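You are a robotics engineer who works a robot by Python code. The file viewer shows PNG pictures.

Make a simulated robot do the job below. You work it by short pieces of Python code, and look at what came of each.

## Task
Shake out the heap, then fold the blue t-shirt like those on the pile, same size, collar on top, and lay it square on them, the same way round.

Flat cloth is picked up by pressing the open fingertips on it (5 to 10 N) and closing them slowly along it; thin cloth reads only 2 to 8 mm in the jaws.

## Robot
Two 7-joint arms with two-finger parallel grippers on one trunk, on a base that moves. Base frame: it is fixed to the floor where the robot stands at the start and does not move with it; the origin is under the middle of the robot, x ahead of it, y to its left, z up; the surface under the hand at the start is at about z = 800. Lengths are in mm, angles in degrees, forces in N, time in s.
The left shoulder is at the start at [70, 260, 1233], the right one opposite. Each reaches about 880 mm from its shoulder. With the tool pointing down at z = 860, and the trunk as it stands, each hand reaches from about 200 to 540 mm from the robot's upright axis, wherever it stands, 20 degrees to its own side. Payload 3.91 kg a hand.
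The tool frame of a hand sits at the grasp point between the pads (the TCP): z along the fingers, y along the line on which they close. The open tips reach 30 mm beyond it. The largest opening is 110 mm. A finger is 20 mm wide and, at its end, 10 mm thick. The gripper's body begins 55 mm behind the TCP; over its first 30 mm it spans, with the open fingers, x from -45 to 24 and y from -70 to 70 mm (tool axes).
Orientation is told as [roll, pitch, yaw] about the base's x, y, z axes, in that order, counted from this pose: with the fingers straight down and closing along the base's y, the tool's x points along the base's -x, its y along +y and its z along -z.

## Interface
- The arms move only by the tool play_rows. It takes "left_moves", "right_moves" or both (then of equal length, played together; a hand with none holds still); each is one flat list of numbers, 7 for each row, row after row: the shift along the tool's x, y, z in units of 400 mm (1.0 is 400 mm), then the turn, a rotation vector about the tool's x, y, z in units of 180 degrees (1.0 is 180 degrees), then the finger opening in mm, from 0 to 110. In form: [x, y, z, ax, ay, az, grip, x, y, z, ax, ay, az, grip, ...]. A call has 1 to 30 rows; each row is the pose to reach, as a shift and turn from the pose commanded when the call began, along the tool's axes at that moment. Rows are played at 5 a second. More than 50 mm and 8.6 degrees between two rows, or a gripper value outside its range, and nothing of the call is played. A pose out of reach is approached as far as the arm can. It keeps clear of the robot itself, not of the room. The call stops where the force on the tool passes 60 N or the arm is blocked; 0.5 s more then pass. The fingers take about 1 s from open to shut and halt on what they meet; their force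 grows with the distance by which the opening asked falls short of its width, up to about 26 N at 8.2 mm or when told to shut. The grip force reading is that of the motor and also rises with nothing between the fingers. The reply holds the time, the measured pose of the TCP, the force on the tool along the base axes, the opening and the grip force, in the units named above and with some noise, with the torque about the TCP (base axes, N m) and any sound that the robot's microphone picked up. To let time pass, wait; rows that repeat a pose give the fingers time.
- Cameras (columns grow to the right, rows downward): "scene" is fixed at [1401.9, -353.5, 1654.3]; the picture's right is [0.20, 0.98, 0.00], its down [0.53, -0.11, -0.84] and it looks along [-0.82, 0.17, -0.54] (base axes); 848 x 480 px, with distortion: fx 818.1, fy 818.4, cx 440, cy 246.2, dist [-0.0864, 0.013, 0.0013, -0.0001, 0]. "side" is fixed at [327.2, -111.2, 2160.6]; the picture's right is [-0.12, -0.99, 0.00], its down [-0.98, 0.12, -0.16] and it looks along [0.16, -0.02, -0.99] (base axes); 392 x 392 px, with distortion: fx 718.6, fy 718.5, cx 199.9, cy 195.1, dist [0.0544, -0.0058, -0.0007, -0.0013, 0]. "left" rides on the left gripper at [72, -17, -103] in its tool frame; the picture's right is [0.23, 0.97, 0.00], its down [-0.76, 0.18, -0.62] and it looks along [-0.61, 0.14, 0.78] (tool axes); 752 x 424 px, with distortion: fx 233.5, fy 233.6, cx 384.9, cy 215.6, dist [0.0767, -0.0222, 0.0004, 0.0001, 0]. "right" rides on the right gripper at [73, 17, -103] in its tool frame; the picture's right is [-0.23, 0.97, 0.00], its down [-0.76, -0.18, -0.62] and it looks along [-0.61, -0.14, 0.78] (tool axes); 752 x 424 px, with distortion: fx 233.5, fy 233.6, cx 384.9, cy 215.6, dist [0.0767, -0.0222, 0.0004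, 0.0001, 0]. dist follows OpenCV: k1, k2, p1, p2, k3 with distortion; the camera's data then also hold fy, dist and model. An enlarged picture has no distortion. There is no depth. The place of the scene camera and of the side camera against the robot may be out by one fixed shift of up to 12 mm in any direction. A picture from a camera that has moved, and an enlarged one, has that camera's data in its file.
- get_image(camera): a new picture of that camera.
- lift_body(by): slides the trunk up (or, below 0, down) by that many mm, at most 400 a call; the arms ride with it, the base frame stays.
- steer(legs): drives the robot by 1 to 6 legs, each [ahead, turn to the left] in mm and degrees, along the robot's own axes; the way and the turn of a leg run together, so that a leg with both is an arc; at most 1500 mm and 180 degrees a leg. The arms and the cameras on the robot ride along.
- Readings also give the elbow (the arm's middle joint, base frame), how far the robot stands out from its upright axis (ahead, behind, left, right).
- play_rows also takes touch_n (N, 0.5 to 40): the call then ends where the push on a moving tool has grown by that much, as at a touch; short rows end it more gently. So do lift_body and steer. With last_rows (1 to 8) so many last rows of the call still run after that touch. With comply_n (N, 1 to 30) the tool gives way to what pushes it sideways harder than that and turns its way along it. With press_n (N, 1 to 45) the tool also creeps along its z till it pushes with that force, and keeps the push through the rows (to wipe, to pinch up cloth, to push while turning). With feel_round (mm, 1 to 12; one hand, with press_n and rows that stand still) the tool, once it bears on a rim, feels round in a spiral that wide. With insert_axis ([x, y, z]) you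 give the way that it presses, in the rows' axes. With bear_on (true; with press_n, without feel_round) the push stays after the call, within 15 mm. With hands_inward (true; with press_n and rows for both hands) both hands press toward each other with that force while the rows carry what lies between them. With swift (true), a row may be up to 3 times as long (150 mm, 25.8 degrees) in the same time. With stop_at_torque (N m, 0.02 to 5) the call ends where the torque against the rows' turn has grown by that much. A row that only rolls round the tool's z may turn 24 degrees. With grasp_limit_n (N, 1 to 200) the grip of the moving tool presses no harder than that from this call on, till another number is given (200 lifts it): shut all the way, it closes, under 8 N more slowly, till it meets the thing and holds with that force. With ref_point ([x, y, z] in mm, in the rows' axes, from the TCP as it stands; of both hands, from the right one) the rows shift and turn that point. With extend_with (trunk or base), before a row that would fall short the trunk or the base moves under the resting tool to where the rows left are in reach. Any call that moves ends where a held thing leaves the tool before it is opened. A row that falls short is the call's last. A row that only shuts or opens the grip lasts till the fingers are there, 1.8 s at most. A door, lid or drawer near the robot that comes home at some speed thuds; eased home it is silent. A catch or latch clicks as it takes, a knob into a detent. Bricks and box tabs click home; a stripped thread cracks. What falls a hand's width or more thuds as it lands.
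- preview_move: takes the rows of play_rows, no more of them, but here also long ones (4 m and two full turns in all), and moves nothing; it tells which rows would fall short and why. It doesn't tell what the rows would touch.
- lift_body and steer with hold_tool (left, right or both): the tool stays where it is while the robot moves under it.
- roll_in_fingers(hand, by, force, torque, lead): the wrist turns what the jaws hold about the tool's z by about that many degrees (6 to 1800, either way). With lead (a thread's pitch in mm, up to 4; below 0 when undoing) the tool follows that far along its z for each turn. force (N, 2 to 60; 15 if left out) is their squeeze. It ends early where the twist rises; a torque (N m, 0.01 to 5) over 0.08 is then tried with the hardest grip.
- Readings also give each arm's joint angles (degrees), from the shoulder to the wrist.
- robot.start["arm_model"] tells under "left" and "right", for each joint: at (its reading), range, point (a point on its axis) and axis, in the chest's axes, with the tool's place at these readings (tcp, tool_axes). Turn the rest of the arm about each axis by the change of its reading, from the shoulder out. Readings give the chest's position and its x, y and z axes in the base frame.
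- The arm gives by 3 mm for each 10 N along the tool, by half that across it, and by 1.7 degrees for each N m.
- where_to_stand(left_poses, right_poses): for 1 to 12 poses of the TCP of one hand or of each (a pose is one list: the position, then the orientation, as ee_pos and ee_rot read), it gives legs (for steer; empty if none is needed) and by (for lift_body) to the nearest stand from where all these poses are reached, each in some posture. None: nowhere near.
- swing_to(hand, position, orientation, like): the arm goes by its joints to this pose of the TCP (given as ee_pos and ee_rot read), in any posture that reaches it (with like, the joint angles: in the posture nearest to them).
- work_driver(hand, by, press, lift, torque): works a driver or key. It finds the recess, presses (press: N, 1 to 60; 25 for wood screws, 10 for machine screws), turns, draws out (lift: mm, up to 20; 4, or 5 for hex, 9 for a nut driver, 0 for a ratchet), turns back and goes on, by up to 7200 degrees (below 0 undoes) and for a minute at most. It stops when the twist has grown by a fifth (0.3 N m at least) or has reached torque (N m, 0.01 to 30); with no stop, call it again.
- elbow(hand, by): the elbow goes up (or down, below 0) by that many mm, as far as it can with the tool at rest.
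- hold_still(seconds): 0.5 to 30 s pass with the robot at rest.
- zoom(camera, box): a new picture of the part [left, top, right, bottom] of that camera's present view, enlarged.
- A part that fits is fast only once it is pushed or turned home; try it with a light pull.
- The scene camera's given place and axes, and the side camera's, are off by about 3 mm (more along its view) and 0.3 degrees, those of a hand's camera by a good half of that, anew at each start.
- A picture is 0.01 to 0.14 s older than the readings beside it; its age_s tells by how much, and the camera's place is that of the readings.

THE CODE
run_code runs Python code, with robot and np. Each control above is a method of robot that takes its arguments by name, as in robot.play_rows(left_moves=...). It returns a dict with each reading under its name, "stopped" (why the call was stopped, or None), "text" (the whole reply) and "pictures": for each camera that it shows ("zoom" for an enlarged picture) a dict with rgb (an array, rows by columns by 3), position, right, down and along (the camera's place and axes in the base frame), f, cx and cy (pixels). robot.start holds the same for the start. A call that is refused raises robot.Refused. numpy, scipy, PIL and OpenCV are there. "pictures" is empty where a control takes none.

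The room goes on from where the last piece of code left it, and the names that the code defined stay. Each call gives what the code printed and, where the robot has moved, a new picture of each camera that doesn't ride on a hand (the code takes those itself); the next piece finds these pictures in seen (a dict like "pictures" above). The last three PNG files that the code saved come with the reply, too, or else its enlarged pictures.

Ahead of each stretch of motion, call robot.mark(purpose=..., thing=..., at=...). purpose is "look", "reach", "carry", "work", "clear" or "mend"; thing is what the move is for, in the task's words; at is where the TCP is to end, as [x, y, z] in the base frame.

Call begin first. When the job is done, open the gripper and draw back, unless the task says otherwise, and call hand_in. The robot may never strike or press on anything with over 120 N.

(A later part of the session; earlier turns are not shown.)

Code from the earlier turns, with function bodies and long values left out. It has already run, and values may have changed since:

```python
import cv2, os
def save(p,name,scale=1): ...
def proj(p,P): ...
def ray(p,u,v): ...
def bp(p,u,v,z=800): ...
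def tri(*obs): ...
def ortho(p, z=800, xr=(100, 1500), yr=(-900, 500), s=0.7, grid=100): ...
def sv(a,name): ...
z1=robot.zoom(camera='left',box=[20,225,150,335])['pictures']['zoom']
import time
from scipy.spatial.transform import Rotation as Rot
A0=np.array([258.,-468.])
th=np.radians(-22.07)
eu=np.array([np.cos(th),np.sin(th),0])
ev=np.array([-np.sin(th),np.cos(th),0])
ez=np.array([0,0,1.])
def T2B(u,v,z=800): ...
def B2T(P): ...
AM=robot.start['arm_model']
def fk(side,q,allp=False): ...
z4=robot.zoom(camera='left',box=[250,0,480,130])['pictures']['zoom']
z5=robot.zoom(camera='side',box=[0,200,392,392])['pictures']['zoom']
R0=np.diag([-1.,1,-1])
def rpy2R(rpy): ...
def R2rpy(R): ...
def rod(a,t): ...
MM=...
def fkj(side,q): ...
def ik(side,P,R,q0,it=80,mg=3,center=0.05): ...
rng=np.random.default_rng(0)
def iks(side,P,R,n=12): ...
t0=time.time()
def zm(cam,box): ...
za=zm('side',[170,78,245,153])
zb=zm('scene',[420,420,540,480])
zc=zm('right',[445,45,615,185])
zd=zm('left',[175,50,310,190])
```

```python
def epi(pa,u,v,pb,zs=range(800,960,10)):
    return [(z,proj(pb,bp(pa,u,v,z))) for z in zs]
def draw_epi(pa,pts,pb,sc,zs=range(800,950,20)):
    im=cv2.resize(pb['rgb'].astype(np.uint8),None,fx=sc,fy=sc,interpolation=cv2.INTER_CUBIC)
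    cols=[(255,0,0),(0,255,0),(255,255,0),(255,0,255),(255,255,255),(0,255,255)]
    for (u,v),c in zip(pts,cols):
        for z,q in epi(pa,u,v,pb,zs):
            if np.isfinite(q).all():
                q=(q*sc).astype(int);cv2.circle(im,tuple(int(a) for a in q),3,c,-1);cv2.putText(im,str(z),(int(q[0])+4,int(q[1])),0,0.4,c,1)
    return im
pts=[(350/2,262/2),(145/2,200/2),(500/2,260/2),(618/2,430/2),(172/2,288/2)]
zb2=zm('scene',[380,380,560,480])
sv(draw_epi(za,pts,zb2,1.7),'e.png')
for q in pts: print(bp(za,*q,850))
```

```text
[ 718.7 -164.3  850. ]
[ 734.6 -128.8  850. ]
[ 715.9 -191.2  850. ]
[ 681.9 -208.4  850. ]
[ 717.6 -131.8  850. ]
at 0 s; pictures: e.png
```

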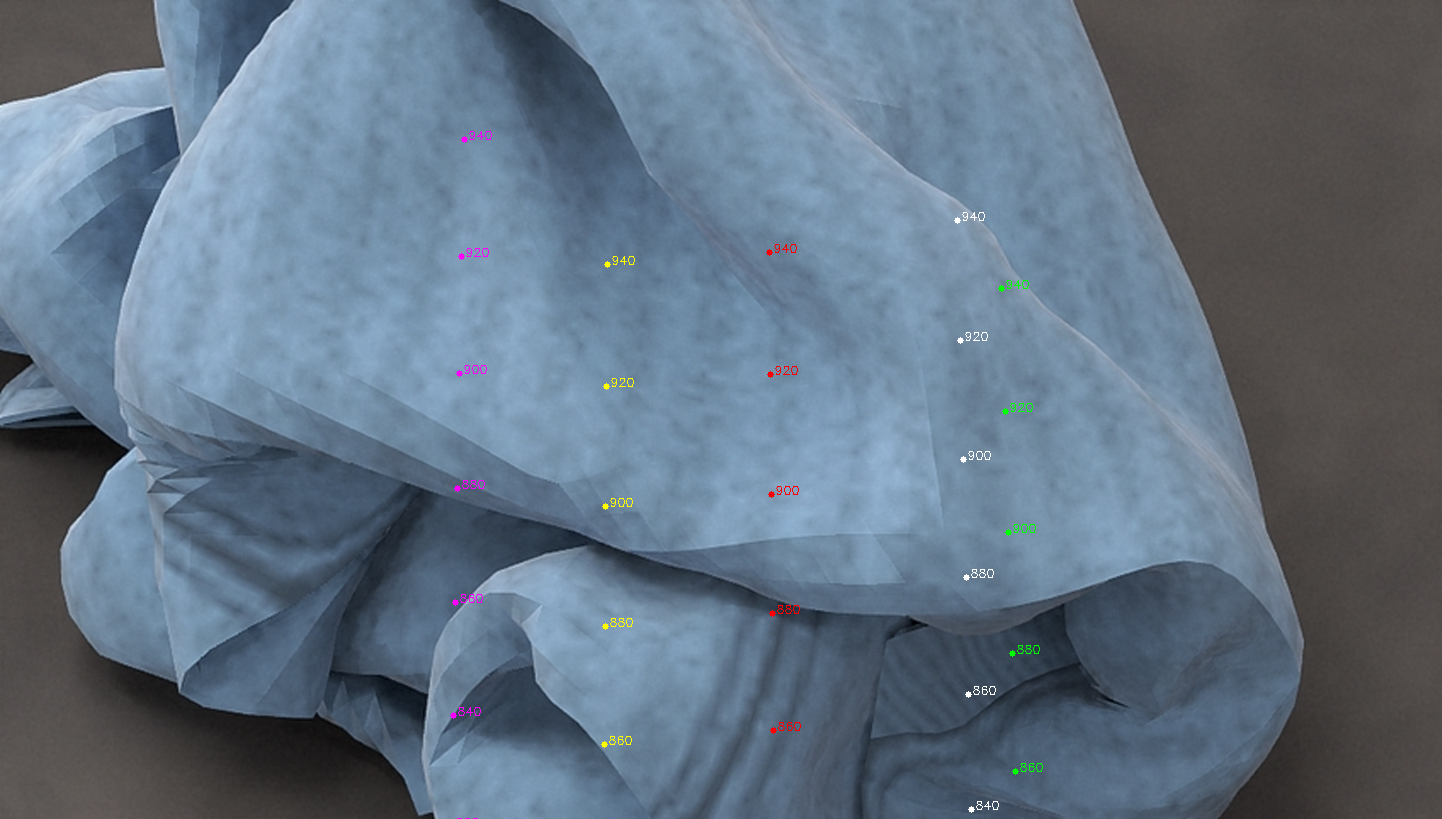

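```python
RT=np.stack([eu,ev,ez],1)
def TP(u,v,z,r=0,p=0,y=0): return T2B(u,v,z), RT@rpy2R([r,p,y])
st=dict(robot.start)
def upd(r):
    for k,v in r.items():
        if k not in('pictures',): st[k]=v
    return r
def cur(s): return np.array(st[s+'_ee_pos'],float), rpy2R(st[s+'_ee_rot'])
def show(r=None):
    if r is not None: print('stopped:',r['stopped'],'t',r.get('t'))
    for s in('left','right'):
        P,R=cur(s);print(s,'T',B2T(P),'rpy',R2rpy(RT.T@R),'F',np.array(st[s+'_contact_force']),'w',st[s+'_grip_width'],'gf',st[s+'_gripper_force'],'q',np.array(st[s+'_joint angles']),'el',B2T(st[s+'_elbow']))
    x,y,h=st['robot x, y, heading'];print('base',B2T([x,y,0])[:2],round(h-np.degrees(th),1),'chest z',st['chest position'][2],'out',st['stands out'])
    if r is not None:
        ex=[l for l in r['text'].split('\n') if not any(l.startswith(k) for k in('left_','right_','t:','trunk','robot x','stands','chest'))]
        if ex: print(ex)
def chest(): return np.array(st['chest position'],float),np.array(st['chest axes'],float).T
def ikw(s,P,R,q0=None,ch=None,**k):
    c,Rc=chest() if ch is None else ch
    q,e,pts=ik(s,Rc.T@(P-c),Rc.T@R,st[s+'_joint angles'] if q0 is None else q0,**k)
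    return q,e,pts@Rc.T+c
def chT(u,v,z,h=0): return T2B(u,v,z),RT@Rot.from_euler('z',h,degrees=True).as_matrix()
QN=[30,10,0,70,0,-90,0]
g=B2T([722,-170,870]);print(g)
for cz in(1233,1330,1430):
  ch=chT(-275,337,cz)
  for (u,v,z,p) in[(318,450,865,0),(318,450,865,-10),(318,450,1000,-15),(318,450,1300,-50),(300,400,1650,-80),(300,400,1750,-90),(600,550,1500,-90),(80,550,840,-30),(80,550,840,-50)]:
    q,e,pts=ikw('left',*TP(u,v,z,0,p,0),q0=QN,ch=ch);print(cz,(u,v,z,p),q,round(e,1),B2T(pts[3]))
robot.mark(purpose='reach',thing='the heap (blue t-shirt), at its collar',at=[722,-170,870])
r=upd(robot.steer(legs=[[0,-21.9],[135,0]]));show(r)
```

```text
[318.  450.5 870. ]
1233 (318, 450, 865, 0) [  31.9  -12.6    1.4   81.8  -10.9 -112.    25.4] 50.9 [ 16.5 515.5 936. ]
1233 (318, 450, 865, -10) [  32.    -5.1  -21.3   87.1   10.  -109.7   12.1] 0.0 [ 18.7 552.4 929.8]
1233 (318, 450, 1000, -15) [  28.2  -14.6    3.   105.1  -12.2 -112.    24.7] 95.0 [ -4.4 503.7 924.8]
1233 (318, 450, 1300, -50) [  48.1    4.8   -8.2  120.6   -9.4 -112.    17.3] 178.0 [  96.3  624.7 1004. ]
1233 (300, 400, 1650, -80) [ 111.3  -11.   -20.5   74.9    5.2 -107.9   18.1] 0.0 [ 128.4  514.4 1394.2]
1233 (300, 400, 1750, -90) [123.2 -12.  -17.7  56.3   2.6 -91.4  18.7] 0.0 [  86.5  509.5 1459.6]
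1233 (600, 550, 1500, -90) [ 97.1  -0.6 -11.6  37.2  -1.1 -44.2  12.3] 0.0 [ 166.5  587.1 1309.7]
1233 (80, 550, 840, -30) [-11.4  18.3 -20.9 139.9 -10.2 -95.5  37.6] 0.0 [-248.6  705.3  871.7]
1233 (80, 550, 840, -50) [-29.5  -8.5 -12.5 138.7  25.7 -56.6 -28. ] 0.0 [-362.8  534.5  893.5]
1330 (318, 450, 865, 0) [  32.3   -8.4  -15.    66.9    6.  -100.2   11.2] 0.0 [  19.6  534.  1030.8]
1330 (318, 450, 865, -10) [ 27.3  -5.8 -19.2  75.8   5.9 -94.   14.2] 0.0 [  -6.7  549.  1010.1]
1330 (318, 450, 1000, -15) [  33.    -3.6  -23.6   93.7   10.7 -111.9   13.6] 0.0 [  23.7  561.5 1029.4]
1330 (318, 450, 1300, -50) [  56.7   13.6  -24.5  121.1    3.7 -112.     7.8] 143.1 [ 120.2  673.6 1150. ]
1330 (300, 400, 1650, -80) [  97.7   -3.9  -33.5   95.4    4.6 -112.    16.8] 46.8 [ 164.3  554.8 1406.2]
1330 (300, 400, 1750, -90) [ 107.8   -7.7  -25.4   82.2    4.2 -101.6   22.3] 0.0 [ 141.6  533.2 1470.6]
1330 (600, 550, 1500, -90) [ 81.6   2.  -14.9  54.9   0.3 -46.3  14.8] 0.0 [ 173.5  602.9 1304.6]
1330 (80, 550, 840, -30) [ 12.4  37.6 -79.6 123.5  61.2 -77.3  21. ] 0.1 [-131.5  803.9 1020.2]
1330 (80, 550, 840, -50) [-24.6  15.1 -31.5 120.7  36.2 -41.2  -2.5] 0.0 [-334.9  680.4  983.1]
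1430 (318, 450, 865, 0) [ 34.3  -8.9 -13.   44.7  -0.5 -80.   16.2] 0.0 [  29.7  531.7 1139.1]
1430 (318, 450, 865, -10) [ 27.7  -6.3 -18.4  56.5   0.8 -75.2  18.6] 0.0 [  -5.   546.2 1111.6]
1430 (318, 450, 1000, -15) [ 26.5  -3.9 -22.2  84.    7.4 -96.2  15.2] 0.0 [ -11.3  560.  1105.8]
1430 (318, 450, 1300, -50) [  44.6    6.   -34.7  119.3    4.9 -111.5   30.6] 0.0 [  78.4  619.1 1178.6]
1430 (300, 400, 1650, -80) [  87.3    4.7  -44.4  110.9   10.3 -112.    25.3] 39.7 [ 174.3  607.  1434.2]
1430 (300, 400, 1750, -90) [  95.4   -2.6  -32.7  100.5    2.6 -106.5   30.3] 0.0 [ 167.9  563.4 1491.5]
1430 (600, 550, 1500, -90) [ 69.7   4.  -17.9  62.6   3.5 -42.1  15.8] 0.0 [ 159.7  613.9 1326.6]
1430 (80, 550, 840, -30) [-16.3  16.  -30.2 105.2  20.8 -56.1  14.5] 0.0 [-282.6  686.9 1069.4]
1430 (80, 550, 840, -50) [-22.9  12.3 -27.8  99.7  25.7 -25.5   8.4] 0.0 [-325.3  663.6 1076.1]
stopped: None t 3.2
left T [ 167.8  429.4 1267.5] rpy [-0.1  0.   0.2] F [ 0.2  0.  -0.1] w 110.0 gf 0.0 q [ 156.4    5.4 -133.3  103.6  -39.6   56.8 -171.4] el [ -38.1  610.4 1572. ]
right T [ 213.5  -59.7 1178.5] rpy [ 0.  0. -0.] F [-0.4  0.1  0.7] w 110.0 gf 0.0 q [-35.6 139.3  40.6 101.2 -74.6  35.8 138. ] el [ -15.2 -154.  1463. ]
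base [-282.8  338.5] -0.1 chest z 1232.9 out [550.0, 280.0, 340.0, 580.0]
at 3 s; pictures: scene, side
```

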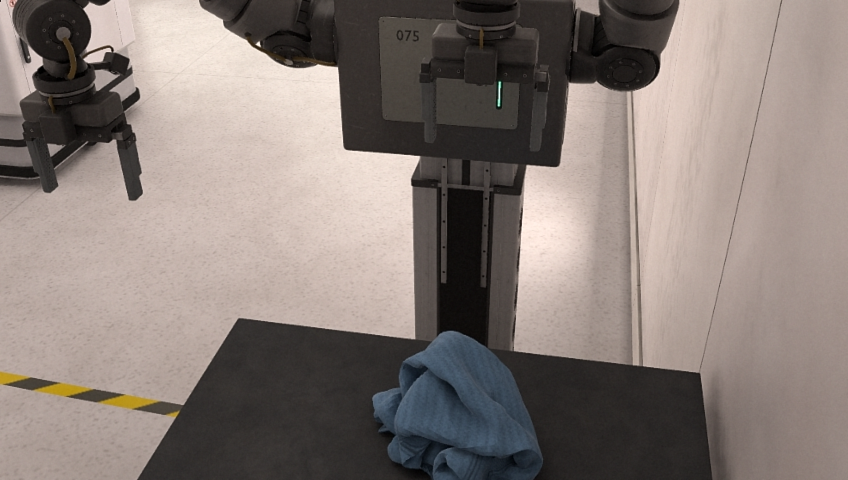

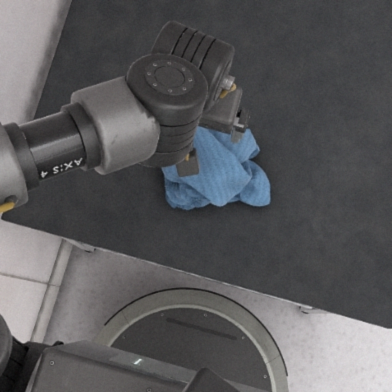

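```python
def pathinfo(s,qa,qb,ch=None,n=11):
    c,Rc=chest() if ch is None else ch
    Pa=fkj(s,qa)[0];Pb=fkj(s,qb)[0]
    for t in np.linspace(0,1,n):
        P,R,pts,_,_=fkj(s,np.array(qa)*(1-t)+np.array(qb)*t)
        k=np.clip((P-Pa)@(Pb-Pa)/((Pb-Pa)@(Pb-Pa)),0,1)
        print(round(t,1),'tcp',B2T(Rc@P+c),'dev',round(np.linalg.norm(P-(Pa+k*(Pb-Pa)))),'el',B2T(Rc@pts[3]+c),'wr',B2T(Rc@pts[5]+c))
ch=chT(-282.8,338.5,1413)
qL,e,_=ikw('left',*TP(318,450,1000,0,-10,0),q0=QN,ch=ch);print(qL,e)
pathinfo('left',st['left_joint angles'],qL,ch)
qR,e,_=ikw('right',*TP(150,60,1150,0,-45,20),q0=QN,ch=ch);print(qR,e)
pathinfo('right',st['right_joint angles'],qR,ch)
pl1=robot.get_image(camera='left')['pictures']['left'];save(pl1,'l.png',2)
```

```text
[  30.5   -5.9  -19.9   80.4    8.  -101.8   12.8] 0.005159020478580526
0.0 tcp [ 165.3  430.9 1447.7] dev 0 el [ -41.9  612.  1751.7] wr [ 165.4  431.2 1637.7]
0.1 tcp [ 186.   326.9 1402.1] dev 106 el [  24.2  600.8 1709.5] wr [ 174.9  371.5 1586.4]
0.2 tcp [ 183.4  221.6 1386.7] dev 212 el [  79.6  590.6 1654.9] wr [ 172.3  322.6 1547.2]
0.3 tcp [ 178.3  135.6 1407.6] dev 297 el [ 122.2  581.6 1590.4] wr [ 166.8  287.1 1521.8]
0.4 tcp [ 194.8   86.9 1452.6] dev 345 el [ 150.8  573.7 1518.9] wr [ 167.4  266.9 1506.9]
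0.5 tcp [ 246.2   84.8 1492.3] dev 358 el [ 164.1  567.1 1443. ] wr [ 180.   262.9 1495. ]
0.6 tcp [ 325.   128.  1492.3] dev 345 el [ 161.9  561.7 1365.9] wr [ 205.7  275.  1476. ]
0.7 tcp [ 402.9  204.7 1429.9] dev 317 el [ 143.9  557.3 1290.5] wr [ 240.1  302.2 1439.9]
0.8 tcp [ 442.7  296.3 1306.6] dev 260 el [ 110.6  554.  1219.7] wr [ 273.5  342.5 1379.8]
0.9 tcp [ 416.1  383.2 1149.6] dev 154 el [  63.   551.5 1156.8] wr [ 292.9  392.9 1293.9]
1.0 tcp [ 318.  450. 1000.] dev 0 el [   2.5  549.6 1104.5] wr [ 285.   450.1 1187.1]
[   7.7   -0.8    3.3  141.    44.  -112.   -59.5] 22.251655544134067
0.0 tcp [ 210.2  -58.7 1358.8] dev 0 el [ -19.2 -153.  1643.4] wr [ 210.   -58.6 1548.8]
0.1 tcp [ 237.4 -107.3 1341.3] dev 58 el [ -70.4 -219.6 1600.1] wr [ 179.3 -126.4 1521.2]
0.2 tcp [ 259.9 -141.9 1332.1] dev 101 el [-120.5 -268.  1537.9] wr [ 146.5 -173.  1481.3]
0.3 tcp [ 273.3 -170.1 1331.1] dev 131 el [-163.9 -295.  1460.9] wr [ 116.4 -197.2 1434.8]
0.4 tcp [ 273.3 -197.1 1331.3] dev 155 el [-196.2 -298.9 1374.8] wr [  91.9 -200.6 1387.6]
0.5 tcp [ 259.1 -221.8 1320.7] dev 175 el [-214.8 -279.5 1286.6] wr [  74.1 -186.2 1345. ]
0.6 tcp [ 235.  -234.6 1289.5] dev 191 el [-218.6 -237.9 1203.3] wr [  62.3 -158.3 1310.8]
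0.7 tcp [ 209.3 -220.4 1237.6] dev 200 el [-208.7 -176.7 1132. ] wr [  54.9 -121.2 1286.6]
0.8 tcp [ 190.  -166.  1178.5] dev 179 el [-187.9  -99.7 1078.8] wr [  50.   -78.7 1272.7]
0.9 tcp [ 178.7  -68.4 1136.6] dev 113 el [-160.4  -11.7 1048. ] wr [  45.9  -33.2 1267.9]
1.0 tcp [ 167.9   59.3 1136.8] dev 0 el [-131.3   82.  1042.3] wr [  41.4   13.8 1271. ]
at 3 s; pictures: l.png
```

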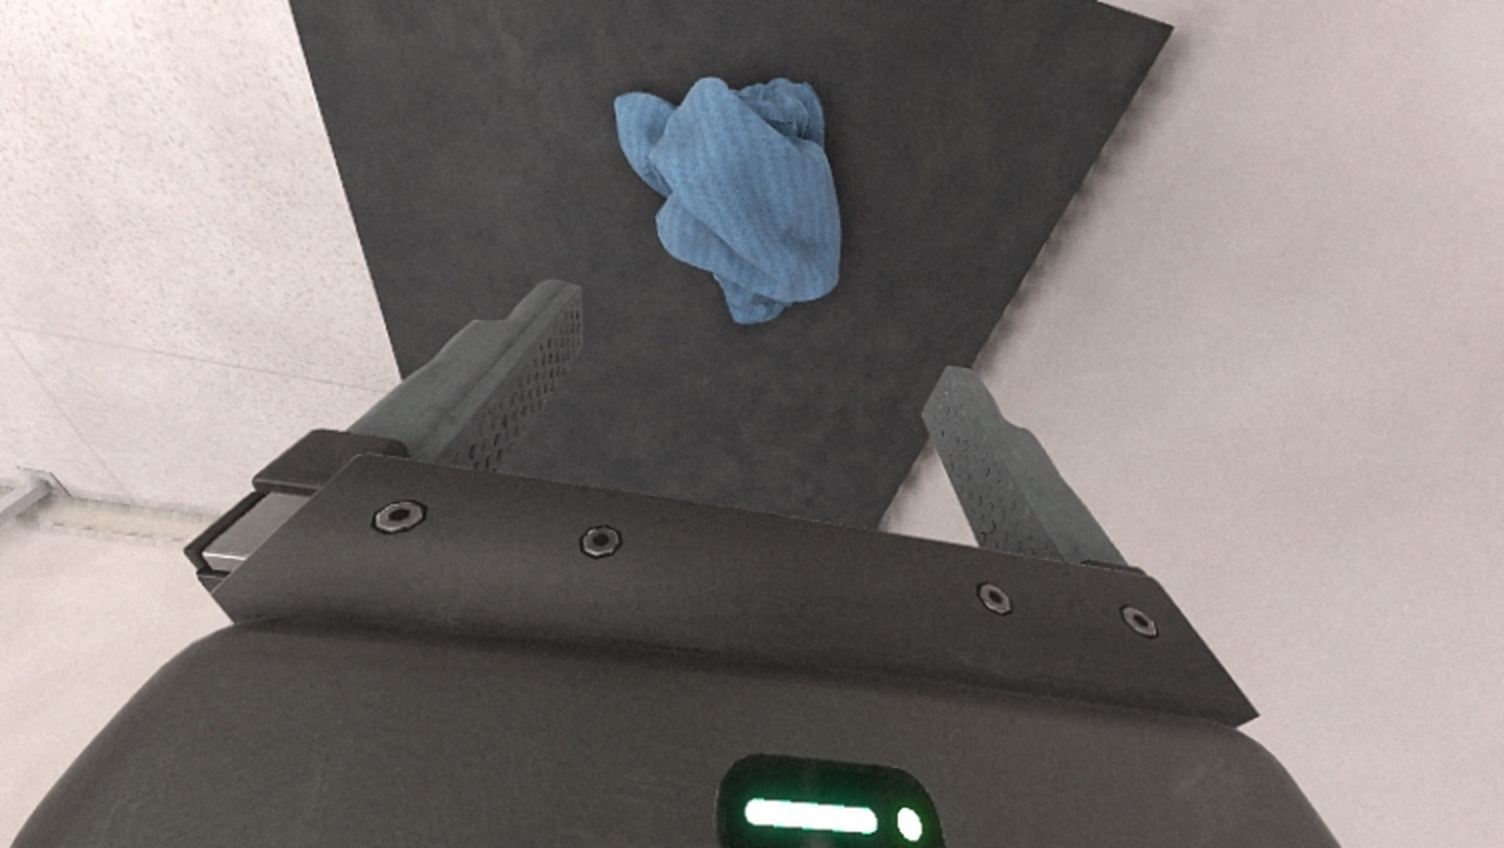

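```python
from scipy.optimize import minimize
def seg(s,qa,qb,n=9):
    out=[fkj(s,np.array(qa)*(1-t)+np.array(qb)*t) for t in np.linspace(0,1,n)]
    Ps=np.array([o[0] for o in out]);Pa,Pb=Ps[0],Ps[-1]
    k=np.clip((Ps-Pa)@(Pb-Pa)/max((Pb-Pa)@(Pb-Pa),1e-6),0,1)
    dev=np.linalg.norm(Ps-(Pa+k[:,None]*(Pb-Pa)),axis=1).max()
    L=np.linalg.norm(np.diff(Ps,axis=0),axis=1).sum()
    A=sum(np.linalg.norm(cv2.Rodrigues(out[i][1].T@out[i+1][1])[0]) for i in range(n-1))
    pts=np.array([o[2] for o in out])
    sink=min(Pa[2],Pb[2])-Ps[:,2].min()
    return dev,L,A,pts,Ps,sink
qa=np.array(st['left_joint angles']);m=MM['left']
def cost(qm,qb):
    c=0
    for a,b in((qa,qm),(qm,qb)):
        dev,L,A,pts,Ps,sink=seg('left',a,b,7)
        c+=L+100*A+5*max(0,dev-130)+5*max(0,pts[:,3:,1].max()-310)+5*max(0,sink-25)+5*max(0,-60-Ps[:,1].min())+5*max(0,380-Ps[:,0].min())+0.3*np.abs(a-b).max()
    return c+50*(np.maximum(0,qm-m['rg'][:,1]+5)+np.maximum(0,m['rg'][:,0]+5-qm)).sum()
res=minimize(cost,(qa+qL)/2,args=(qL,),method='Nelder-Mead',options=dict(maxfev=1500,initial_simplex=np.vstack([(qa+qL)/2,(qa+qL)/2+25*np.eye(7)])))
qm=res.x;print(qm,res.fun)
pathinfo('left',qa,qm,ch,6);pathinfo('left',qm,qL,ch,6)
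P,R=fkj('left',qm)[:2];print(R2rpy(R))
```

```text
[  55.4    9.4  -74.5  102.4  -79.  -107.8   43.6] 1333.7621778083649
0.0 tcp [ 165.3  430.9 1447.7] dev 0 el [ -41.9  612.  1751.7] wr [ 165.4  431.2 1637.7]
0.2 tcp [ 241.   372.5 1347.6] dev 52 el [  61.   613.4 1675.5] wr [ 194.8  398.6 1530. ]
0.4 tcp [ 286.8  324.6 1271.4] dev 90 el [ 132.3  616.  1570. ] wr [ 196.6  375.6 1430.7]
0.6 tcp [ 312.5  306.8 1217.9] dev 101 el [ 164.5  619.8 1447.3] wr [ 180.7  363.1 1342.7]
0.8 tcp [ 319.2  329.9 1176.3] dev 71 el [ 154.4  624.8 1321.1] wr [ 153.3  361.8 1263.3]
1.0 tcp [ 297.9  389.4 1138.6] dev 0 el [ 103.1  631.2 1205.4] wr [ 115.4  371.7 1188.5]
0.0 tcp [ 297.9  389.4 1138.6] dev 0 el [ 103.1  631.2 1205.4] wr [ 115.4  371.7 1188.5]
0.2 tcp [ 310.2  382.8 1131.4] dev 15 el [  88.1  613.1 1182.3] wr [ 144.   341.2 1213.5]
0.4 tcp [ 322.4  385.9 1116.9] dev 25 el [  70.4  595.9 1160.5] wr [ 183.2  334.5 1235.6]
0.6 tcp [ 331.4  399.2 1091.7] dev 29 el [  50.2  579.7 1140.2] wr [ 226.8  353.6 1243.6]
0.8 tcp [ 332.2  421.8 1053. ] dev 22 el [  27.6  564.3 1121.4] wr [ 264.7  394.9 1228.6]
1.0 tcp [ 318.  450. 1000.] dev 0 el [   2.5  549.6 1104.5] wr [ 285.   450.1 1187.1]
[ 73.7  21.1 -90.5]
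at 3 s; pictures: none, as the robot has not moved
```

```python
def swing(s,P,R,like):
    return upd(robot.swing_to(hand=s,position=[float(a) for a in P],orientation=[float(a) for a in R2rpy(R)],like=[float(a) for a in like]))
def fkw(s,q):
    c,Rc=chest();P,R=fkj(s,q)[:2];return Rc@P+c,Rc@R
qm=np.array([57,9,-75,102,-73,-101,36.])
print(seg('left',qa,qm)[0],seg('left',qm,qL)[0])
robot.mark(purpose='reach',thing='the collar of the blue t-shirt in the heap',at=[722,-170,870])
r=upd(robot.lift_body(by=175));show(r)
r=swing('left',*fkw('left',qm),qm);show(r)
if np.abs(np.array(st['left_joint angles'])-qm).max()<25:
    qL,e,_=ikw('left',*TP(325,450,985,0,-5,0),q0=qL)
    r=swing('left',*TP(325,450,985,0,-5,0),qL);show(r)
pl2=robot.get_image(camera='left')['pictures']['left'];save(pl2,'l.png',2)
```

```text
100.25405639646257 34.718872978407646
stopped: None t 5.9
left T [ 169.5  429.4 1441.7] rpy [-0.1  0.1  0.2] F [0.4 0.  0. ] w 110.0 gf 0.0 q [ 156.4    5.4 -133.3  103.6  -39.7   56.8 -171.5] el [ -38.1  610.4 1746. ]
right T [ 215.4  -60.  1352.5] rpy [ 0.  0. -0.] F [ 0.2 -0.1  0. ] w 110.0 gf 0.1 q [-35.6 139.4  40.4 101.1 -74.4  35.9 137.9] el [ -14.3 -153.6 1638. ]
base [-282.8  338.5] -0.1 chest z 1407.4 out [550.0, 280.0, 340.0, 580.0]
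stopped: None t 10.2
left T [ 304.1  371.4 1126.5] rpy [ 67.8  21.8 -95.1] F [-3.5  0.2  0. ] w 110.0 gf 0.1 q [  57.9    9.4  -76.4  102.3  -70.2 -100.4   34.7] el [ 114.6  630.2 1212. ]
right T [ 214.9  -59.8 1353.1] rpy [ 0.  0. -0.] F [ 0.1  0.  -0.1] w 110.0 gf 0.0 q [-35.5 139.4  40.4 101.  -74.5  36.  137.8] el [ -14.3 -153.6 1638. ]
base [-282.8  338.5] -0.1 chest z 1407.0 out [630.0, 280.0, 350.0, 580.0]
stopped: None t 12.4
left T [325.3 449.7 984.7] rpy [-0.1 -4.7  0.1] F [-0.2 -0.1  0.6] w 110.0 gf 0.0 q [  32.8   -8.   -14.6   74.     0.3 -103.    16.3] el [  17.5  536.9 1110. ]
right T [ 214.8  -59.7 1353.3] rpy [ 0.  0. -0.] F [ 0.1 -0.2 -0.1] w 110.0 gf 0.1 q [-35.6 139.4  40.4 101.1 -74.4  35.9 137.9] el [ -14.3 -153.6 1639. ]
base [-282.8  338.5] -0.1 chest z 1408.0 out [640.0, 280.0, 320.0, 580.0]
at 12 s; pictures: scene, side, l.png
```

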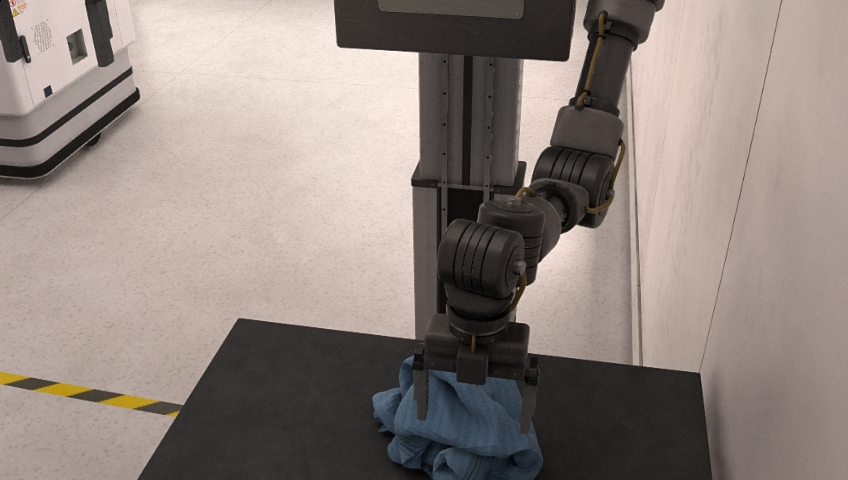

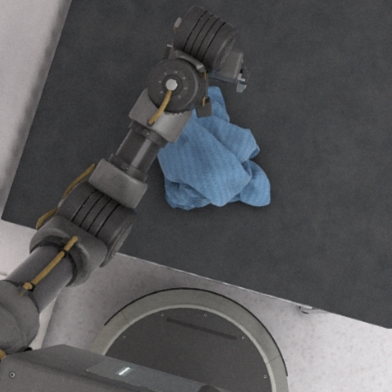

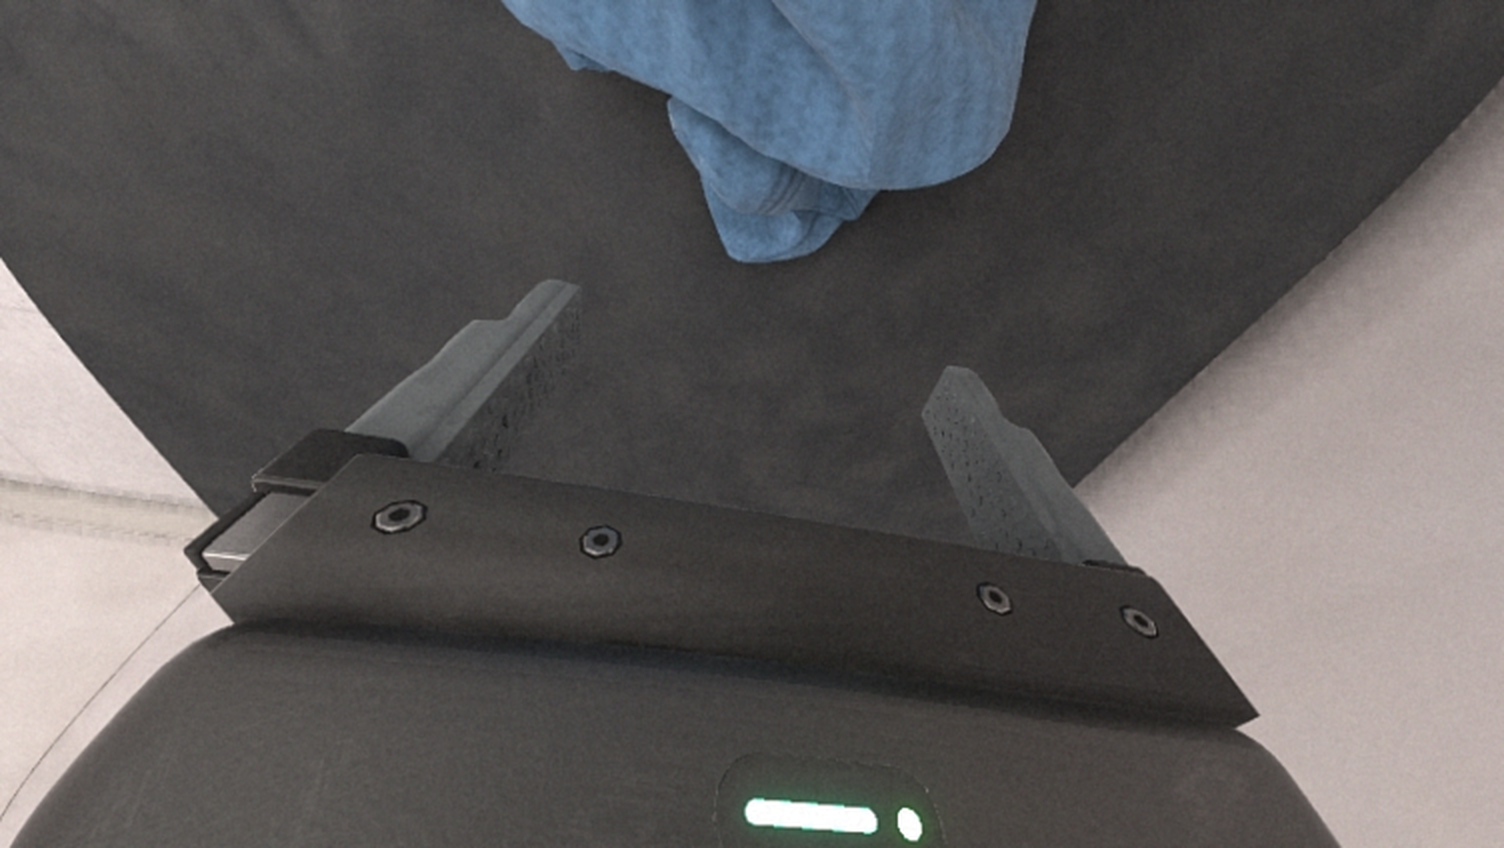

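```python
ze=zm('left',[320,35,460,145])
im=draw_epi(za,[(350/2,262/2),(145/2,200/2),(500/2,260/2),(510/2,100/2),(172/2,288/2)],ze,2)
sv(im,'e.png')
for q in [(350/2,262/2),(145/2,200/2),(500/2,260/2),(510/2,100/2),(172/2,288/2)]: print(B2T(bp(za,*q,860)))
```

```text
[309.9 453.8 860. ]
[311.3 492.3 860. ]
[317.3 428.  860. ]
[346.6 434.  860. ]
[296.8 483.3 860. ]
at 12 s; pictures: e.png
```

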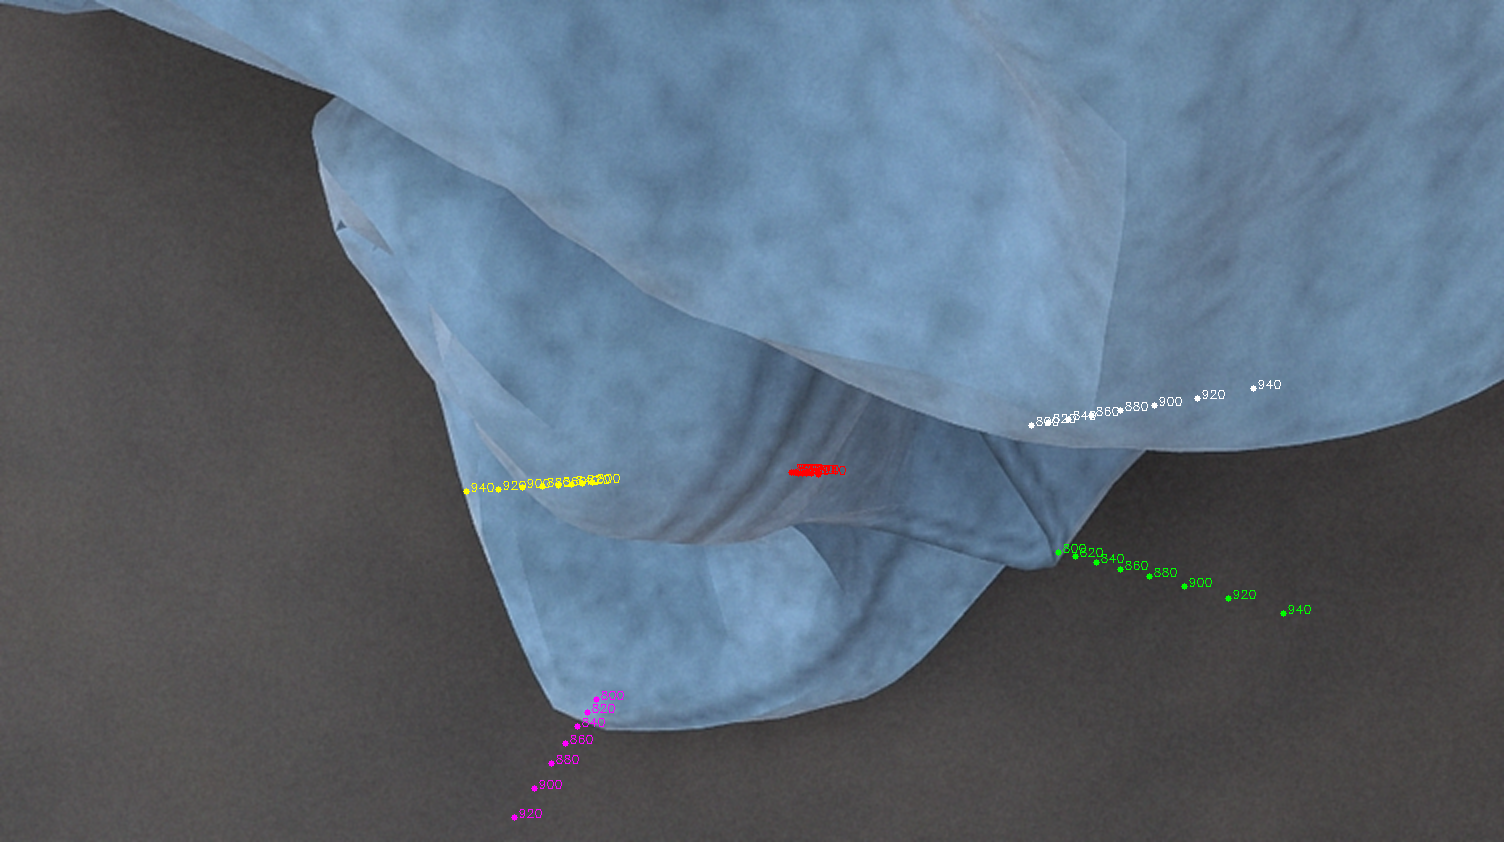

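```python
from scipy.spatial.transform import Slerp
from scipy.interpolate import PchipInterpolator
GR={'left':110.,'right':110.}
def rowsof(s,poses,base=None):
    P0,Rb=cur(s) if base is None else base;out=[]
    for P,R,g in poses:
        out+=list(Rb.T@(P-P0)/400)+list(Rot.from_matrix(Rb.T@R).as_rotvec()/np.pi)+[float(g)]
    return [float(a) for a in out]
def dense(s,wps,n=200,smooth=True,start=None):
    # wps: list of (P,R,g); returns function of t in [0,len(wps)]
    P0,Rb=cur(s) if start is None else start[:2]
    Ps=np.array([P0]+[w[0] for w in wps]);Rs=Rot.from_matrix(np.array([Rb]+[w[1] for w in wps]));gs=[GR[s] if start is None else start[2]]+[w[2] for w in wps]
    return Ps,Rs,np.array(gs,float)
def plan(left=None,right=None,step=42,astep=7.5,smooth=True,ease=True,nmin=1):
    W={s:dense(s,w) for s,w in(('left',left),('right',right)) if w is not None}
    K=len(next(iter(W.values()))[0])
    seglen=np.zeros(K-1)
    for Ps,Rs,gs in W.values():
        seglen=np.maximum(seglen,np.maximum(np.linalg.norm(np.diff(Ps,axis=0),axis=1)/step,np.degrees((Rs[:-1].inv()*Rs[1:]).magnitude())/astep))
    seglen=np.maximum(seglen,0.3);T=np.r_[0,np.cumsum(seglen)]
    F={s:((PchipInterpolator(T,Ps) if smooth and K>2 else (lambda t,Ps=Ps:np.stack([np.interp(t,T,Ps[:,i]) for i in range(3)],-1))),Slerp(T,Rs),gs) for s,(Ps,Rs,gs) in W.items()}
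    tt=np.linspace(0,T[-1],400);ds=np.zeros(399)
    for f,sl,gs in F.values():
        R=sl(tt);ds=np.maximum(ds,np.maximum(np.linalg.norm(np.diff(f(tt),axis=0),axis=1)/step,np.degrees((R[:-1].inv()*R[1:]).magnitude())/astep))
    S=np.r_[0,np.cumsum(ds+1e-6)]
    n=max(nmin,int(np.ceil(S[-1]+(1 if ease and S[-1]>1.5 else 0))))
    w=np.ones(n)
    if ease and n>2:w[0]=w[-1]=0.5
    ts=np.clip(np.interp(np.cumsum(w)/w.sum()*S[-1],S,tt),0,T[-1])
    return {s:[(f(t),sl(t).as_matrix(),float(np.interp(t,T,gs))) for t in ts] for s,(f,sl,gs) in F.items()}
def play(pl_,base=None,**kw):
    n=len(next(iter(pl_.values())));r=None
    nc=int(np.ceil(n/30));per=int(np.ceil(n/nc))
    for i in range(0,n,per):
        a={s+'_moves':rowsof(s,p[i:i+per],(base or {}).get(s) if i==0 else p[i-1][:2]) for s,p in pl_.items()}
        r=upd(robot.play_rows(**a,**kw))
        for s,p in pl_.items(): GR[s]=p[min(i+per,n)-1][2]
        if r['stopped']:break
    return r
def prev(pl_):
    n=len(next(iter(pl_.values())));idx=np.unique(np.linspace(0,n-1,min(n,30)).astype(int))
    r=robot.preview_move(**{s+'_moves':rowsof(s,[p[i] for i in idx]) for s,p in pl_.items()});print(n,'rows:',r['text'])
def W(u,v,z,r=0,p=0,y=0,g=0): return (*TP(u,v,z,r,p,y),g)
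def hold(s,g,n=1):
    P,R=cur(s);return [(P,R,g)]*n
p=plan(left=[W(324,452,900,0,-3,0,96),W(323,452,846,0,-3,0,96)],step=35)
prev(p)
r=play(p);show(r)
r=play({'left':hold('left',60)+hold('left',30)+hold('left',0,3)});show(r)
robot.mark(purpose='work',thing='the heap (blue t-shirt): lift and shake out',at=list(T2B(330,380,1700)))
p=plan(left=[W(320,445,1000,0,-15,0,0),W(330,420,1300,0,-55,0,0),W(340,390,1620,0,-88,-5,0)])
prev(p)
```

```text
5 rows: every row is in reach
stopped: None t 13.8
left T [323.6 452.4 846.2] rpy [ 0.  -3.2  0.1] F [-0.4  0.2 -0.1] w 95.9 gf 0.2 q [ 33.8  -8.5 -13.8  46.4   0.3 -78.   15.8] el [  22.7  534.7 1115. ]
right T [ 215.2  -59.8 1353.1] rpy [ 0.  0. -0.] F [ 0.1 -0.1  0. ] w 110.0 gf 0.1 q [-35.6 139.4  40.4 101.2 -74.4  35.9 137.9] el [ -14.3 -153.6 1639. ]
base [-282.8  338.5] -0.1 chest z 1408.0 out [640.0, 280.0, 320.0, 580.0]
["left joints allow a turn about the tool's z of: [330.0, -60.0]"]
stopped: None t 17.4
left T [323.3 452.  846.2] rpy [-0.  -3.1 -0. ] F [-0.2  0.3  0.6] w 6.1 gf 15.1 q [ 33.8  -8.5 -13.9  46.3   0.4 -78.   15.8] el [  23.1  533.8 1115. ]
right T [ 214.9  -59.8 1353.2] rpy [ 0.  0. -0.] F [ 0.1 -0.2 -0.2] w 110.0 gf 0.0 q [-35.6 139.4  40.4 101.1 -74.4  35.9 137.9] el [ -14.3 -153.6 1639. ]
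base [-282.8  338.5] -0.1 chest z 1408.0 out [640.0, 280.0, 320.0, 580.0]
["left joints allow a turn about the tool's z of: [330.0, -60.0]"]
20 rows: every row is in reach
at 17 s; pictures: scene, side
```

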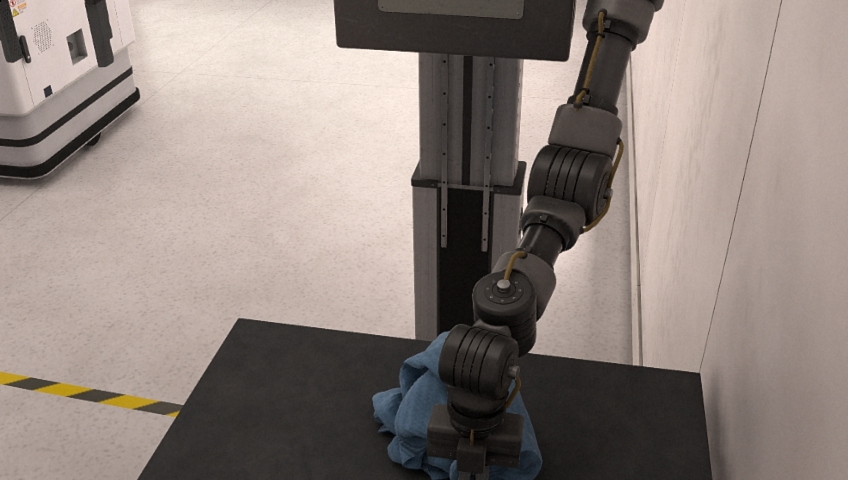

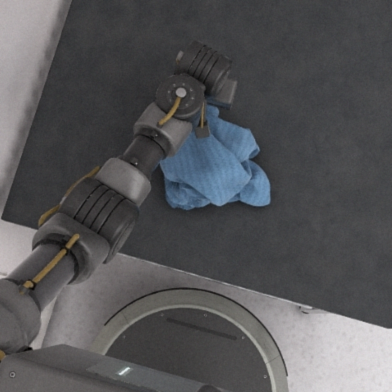

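```python
r=play({'left':p['left'][:11]});show(r)
if r['stopped'] is None and B2T(st['left_elbow'])[1]<650:
    r=play({'left':p['left'][11:]});show(r)
def cams(*names):
    return [robot.get_image(camera=n)['pictures'][n] for n in names]
a,b=cams('left','right');sv(np.vstack([a['rgb'],b['rgb']]),'lr.png')
```

```text
stopped: None t 20.1
left T [ 327.   421.7 1274.6] rpy [  0.5 -51.8  -0.2] F [-3.5  0.1 -1.6] w 6.0 gf 15.2 q [  46.3    4.6  -38.   115.     0.3 -108.    37.8] el [  81.1  609.1 1164. ]
right T [ 214.8  -60.  1353.1] rpy [ 0.  0. -0.] F [0.  0.2 0. ] w 110.0 gf 0.1 q [-35.6 139.4  40.4 101.1 -74.4  35.9 137.9] el [ -14.3 -153.6 1638. ]
base [-282.8  338.5] -0.1 chest z 1408.0 out [640.0, 280.0, 350.0, 580.0]
["left joints allow a turn about the tool's z of: [20.0, -150.0]"]
stopped: None t 22.4
left T [ 341.6  391.5 1619.9] rpy [ -2.6 -87.8  -2.6] F [-4.7  0.9 -1.3] w 5.5 gf 25.9 q [ 79.6  -0.7 -32.6 106.9  -3.4 -97.5  35.4] el [ 166.5  576.8 1366. ]
right T [ 215.2  -59.6 1353.1] rpy [ 0.  0. -0.] F [0.2 0.2 0.1] w 110.0 gf 0.0 q [-35.6 139.4  40.4 101.1 -74.4  35.9 137.9] el [ -14.3 -153.6 1639. ]
base [-282.8  338.5] -0.1 chest z 1408.0 out [650.0, 280.0, 330.0, 580.0]
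["left joints allow a turn about the tool's z of: [250.0, -180.0]"]
at 23 s; pictures: scene, side, lr.png
```

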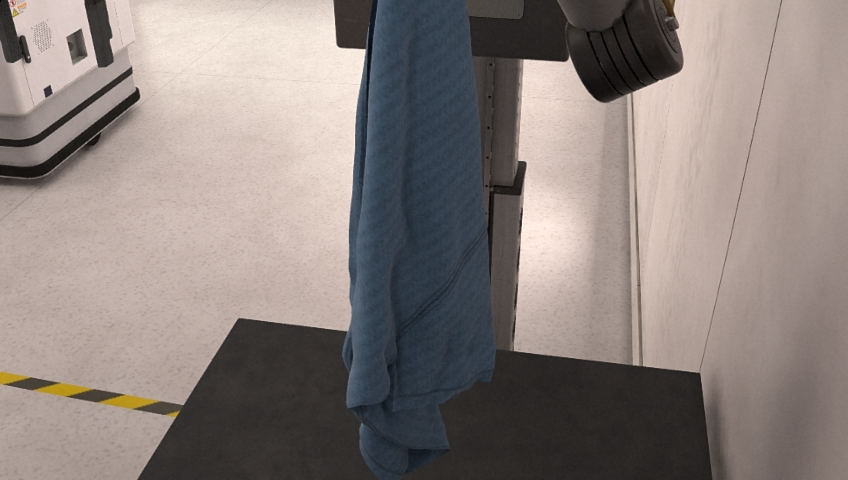

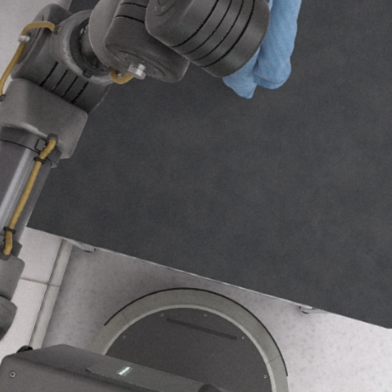

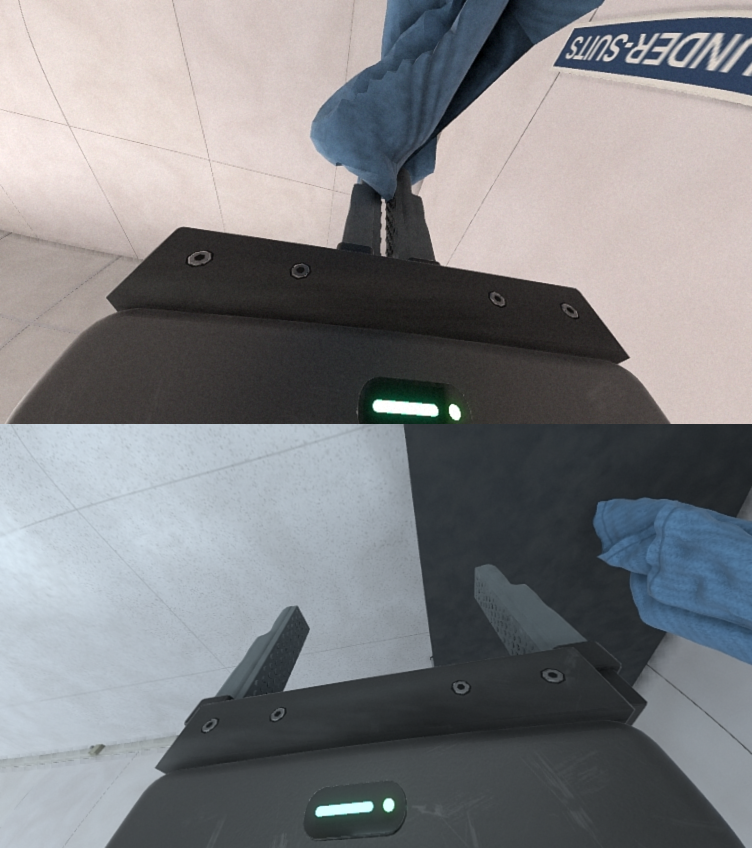

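```python
s1=zm('scene',[320,200,520,480]);s2=zm('right',[570,50,752,250]);s3=zm('left',[280,0,620,220])
print(s1['rgb'].shape,s2['rgb'].shape)
save(s1,'a.png',1.5);save(s2,'b.png',1.5);save(s3,'c.png',1.5)
print(tri((seen['scene'],447,450),(b,598,133)))
```

```text
(482, 848, 3) (421, 752, 3)
(array([ 781.7, -256.7,  954. ]), [44.5, 44.5])
at 26 s; pictures: a.png, b.png, c.png
```

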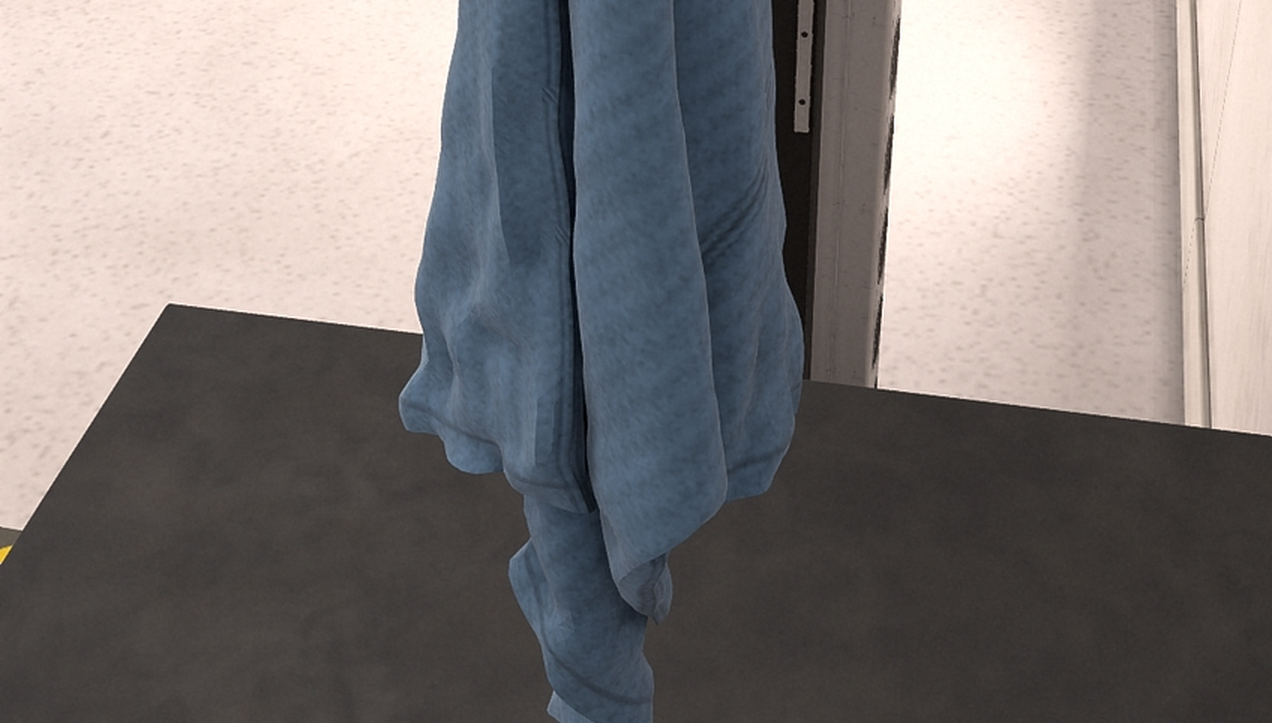

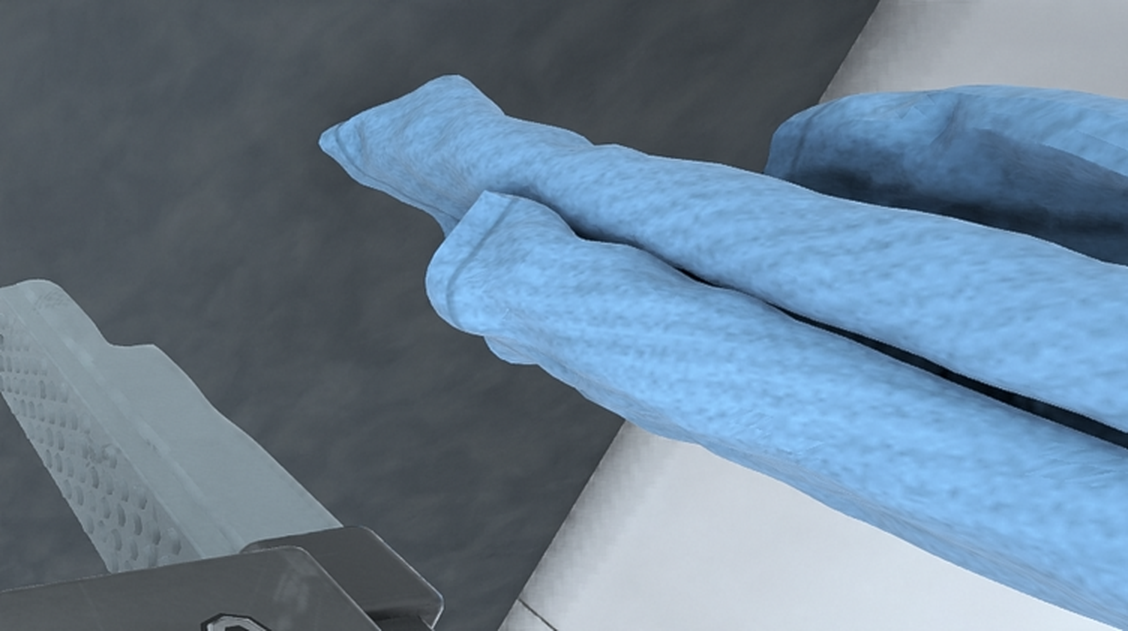

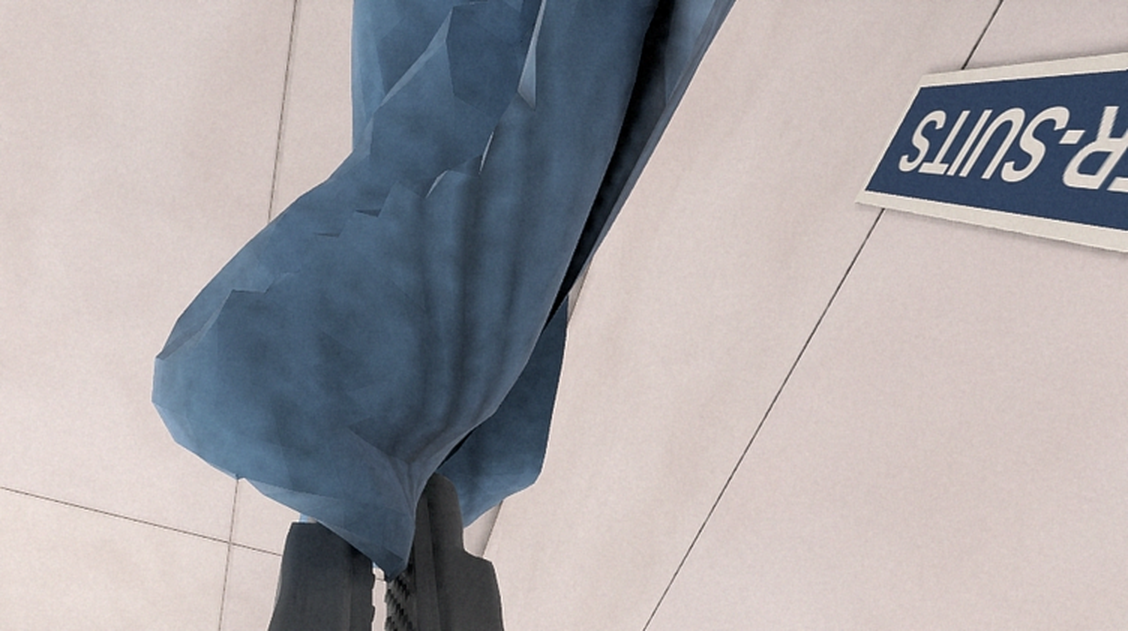

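```python
robot.mark(purpose='work',thing='the blue t-shirt: shake out',at=list(T2B(340,390,1690)))
def Wl(u,v,z,p=-88,g=0,r=0,y=0): return W(u,v,z,r,p,y,g)
rows=[Wl(340,390,1680),Wl(340,390,1760),Wl(340,390,1760)]
for k in range(3):
    rows+=[Wl(375,390,1650,-80),Wl(375,390,1650,-80),Wl(325,390,1770,-95),Wl(325,390,1770,-95)]
rows+=[Wl(335,390,1720),Wl(340,390,1690),Wl(340,390,1690)]
prev({'left':rows})
r=play({'left':rows},swift=True);show(r)
r=upd(robot.hold_still(seconds=2.0))
```

```text
18 rows: every row is in reach
stopped: None t 31.0
left T [ 338.2  391.  1690.3] rpy [ -5.2 -88.1   5.2] F [-4.1  0.7 -1.1] w 5.2 gf 25.9 q [  90.9   -2.3  -33.7   97.5   -1.3 -101.    35.2] el [ 167.8  565.5 1440. ]
right T [ 215.5  -60.  1352.7] rpy [ 0.   0.1 -0. ] F [0. 0. 0.] w 110.0 gf 0.0 q [-35.6 139.4  40.4 101.2 -74.4  35.9 138. ] el [ -14.3 -153.6 1639. ]
base [-282.8  338.5] -0.1 chest z 1408.0 out [650.0, 280.0, 320.0, 580.0]
["left joints allow a turn about the tool's z of: [40.0, -180.0]"]
at 33 s; pictures: scene, side
```

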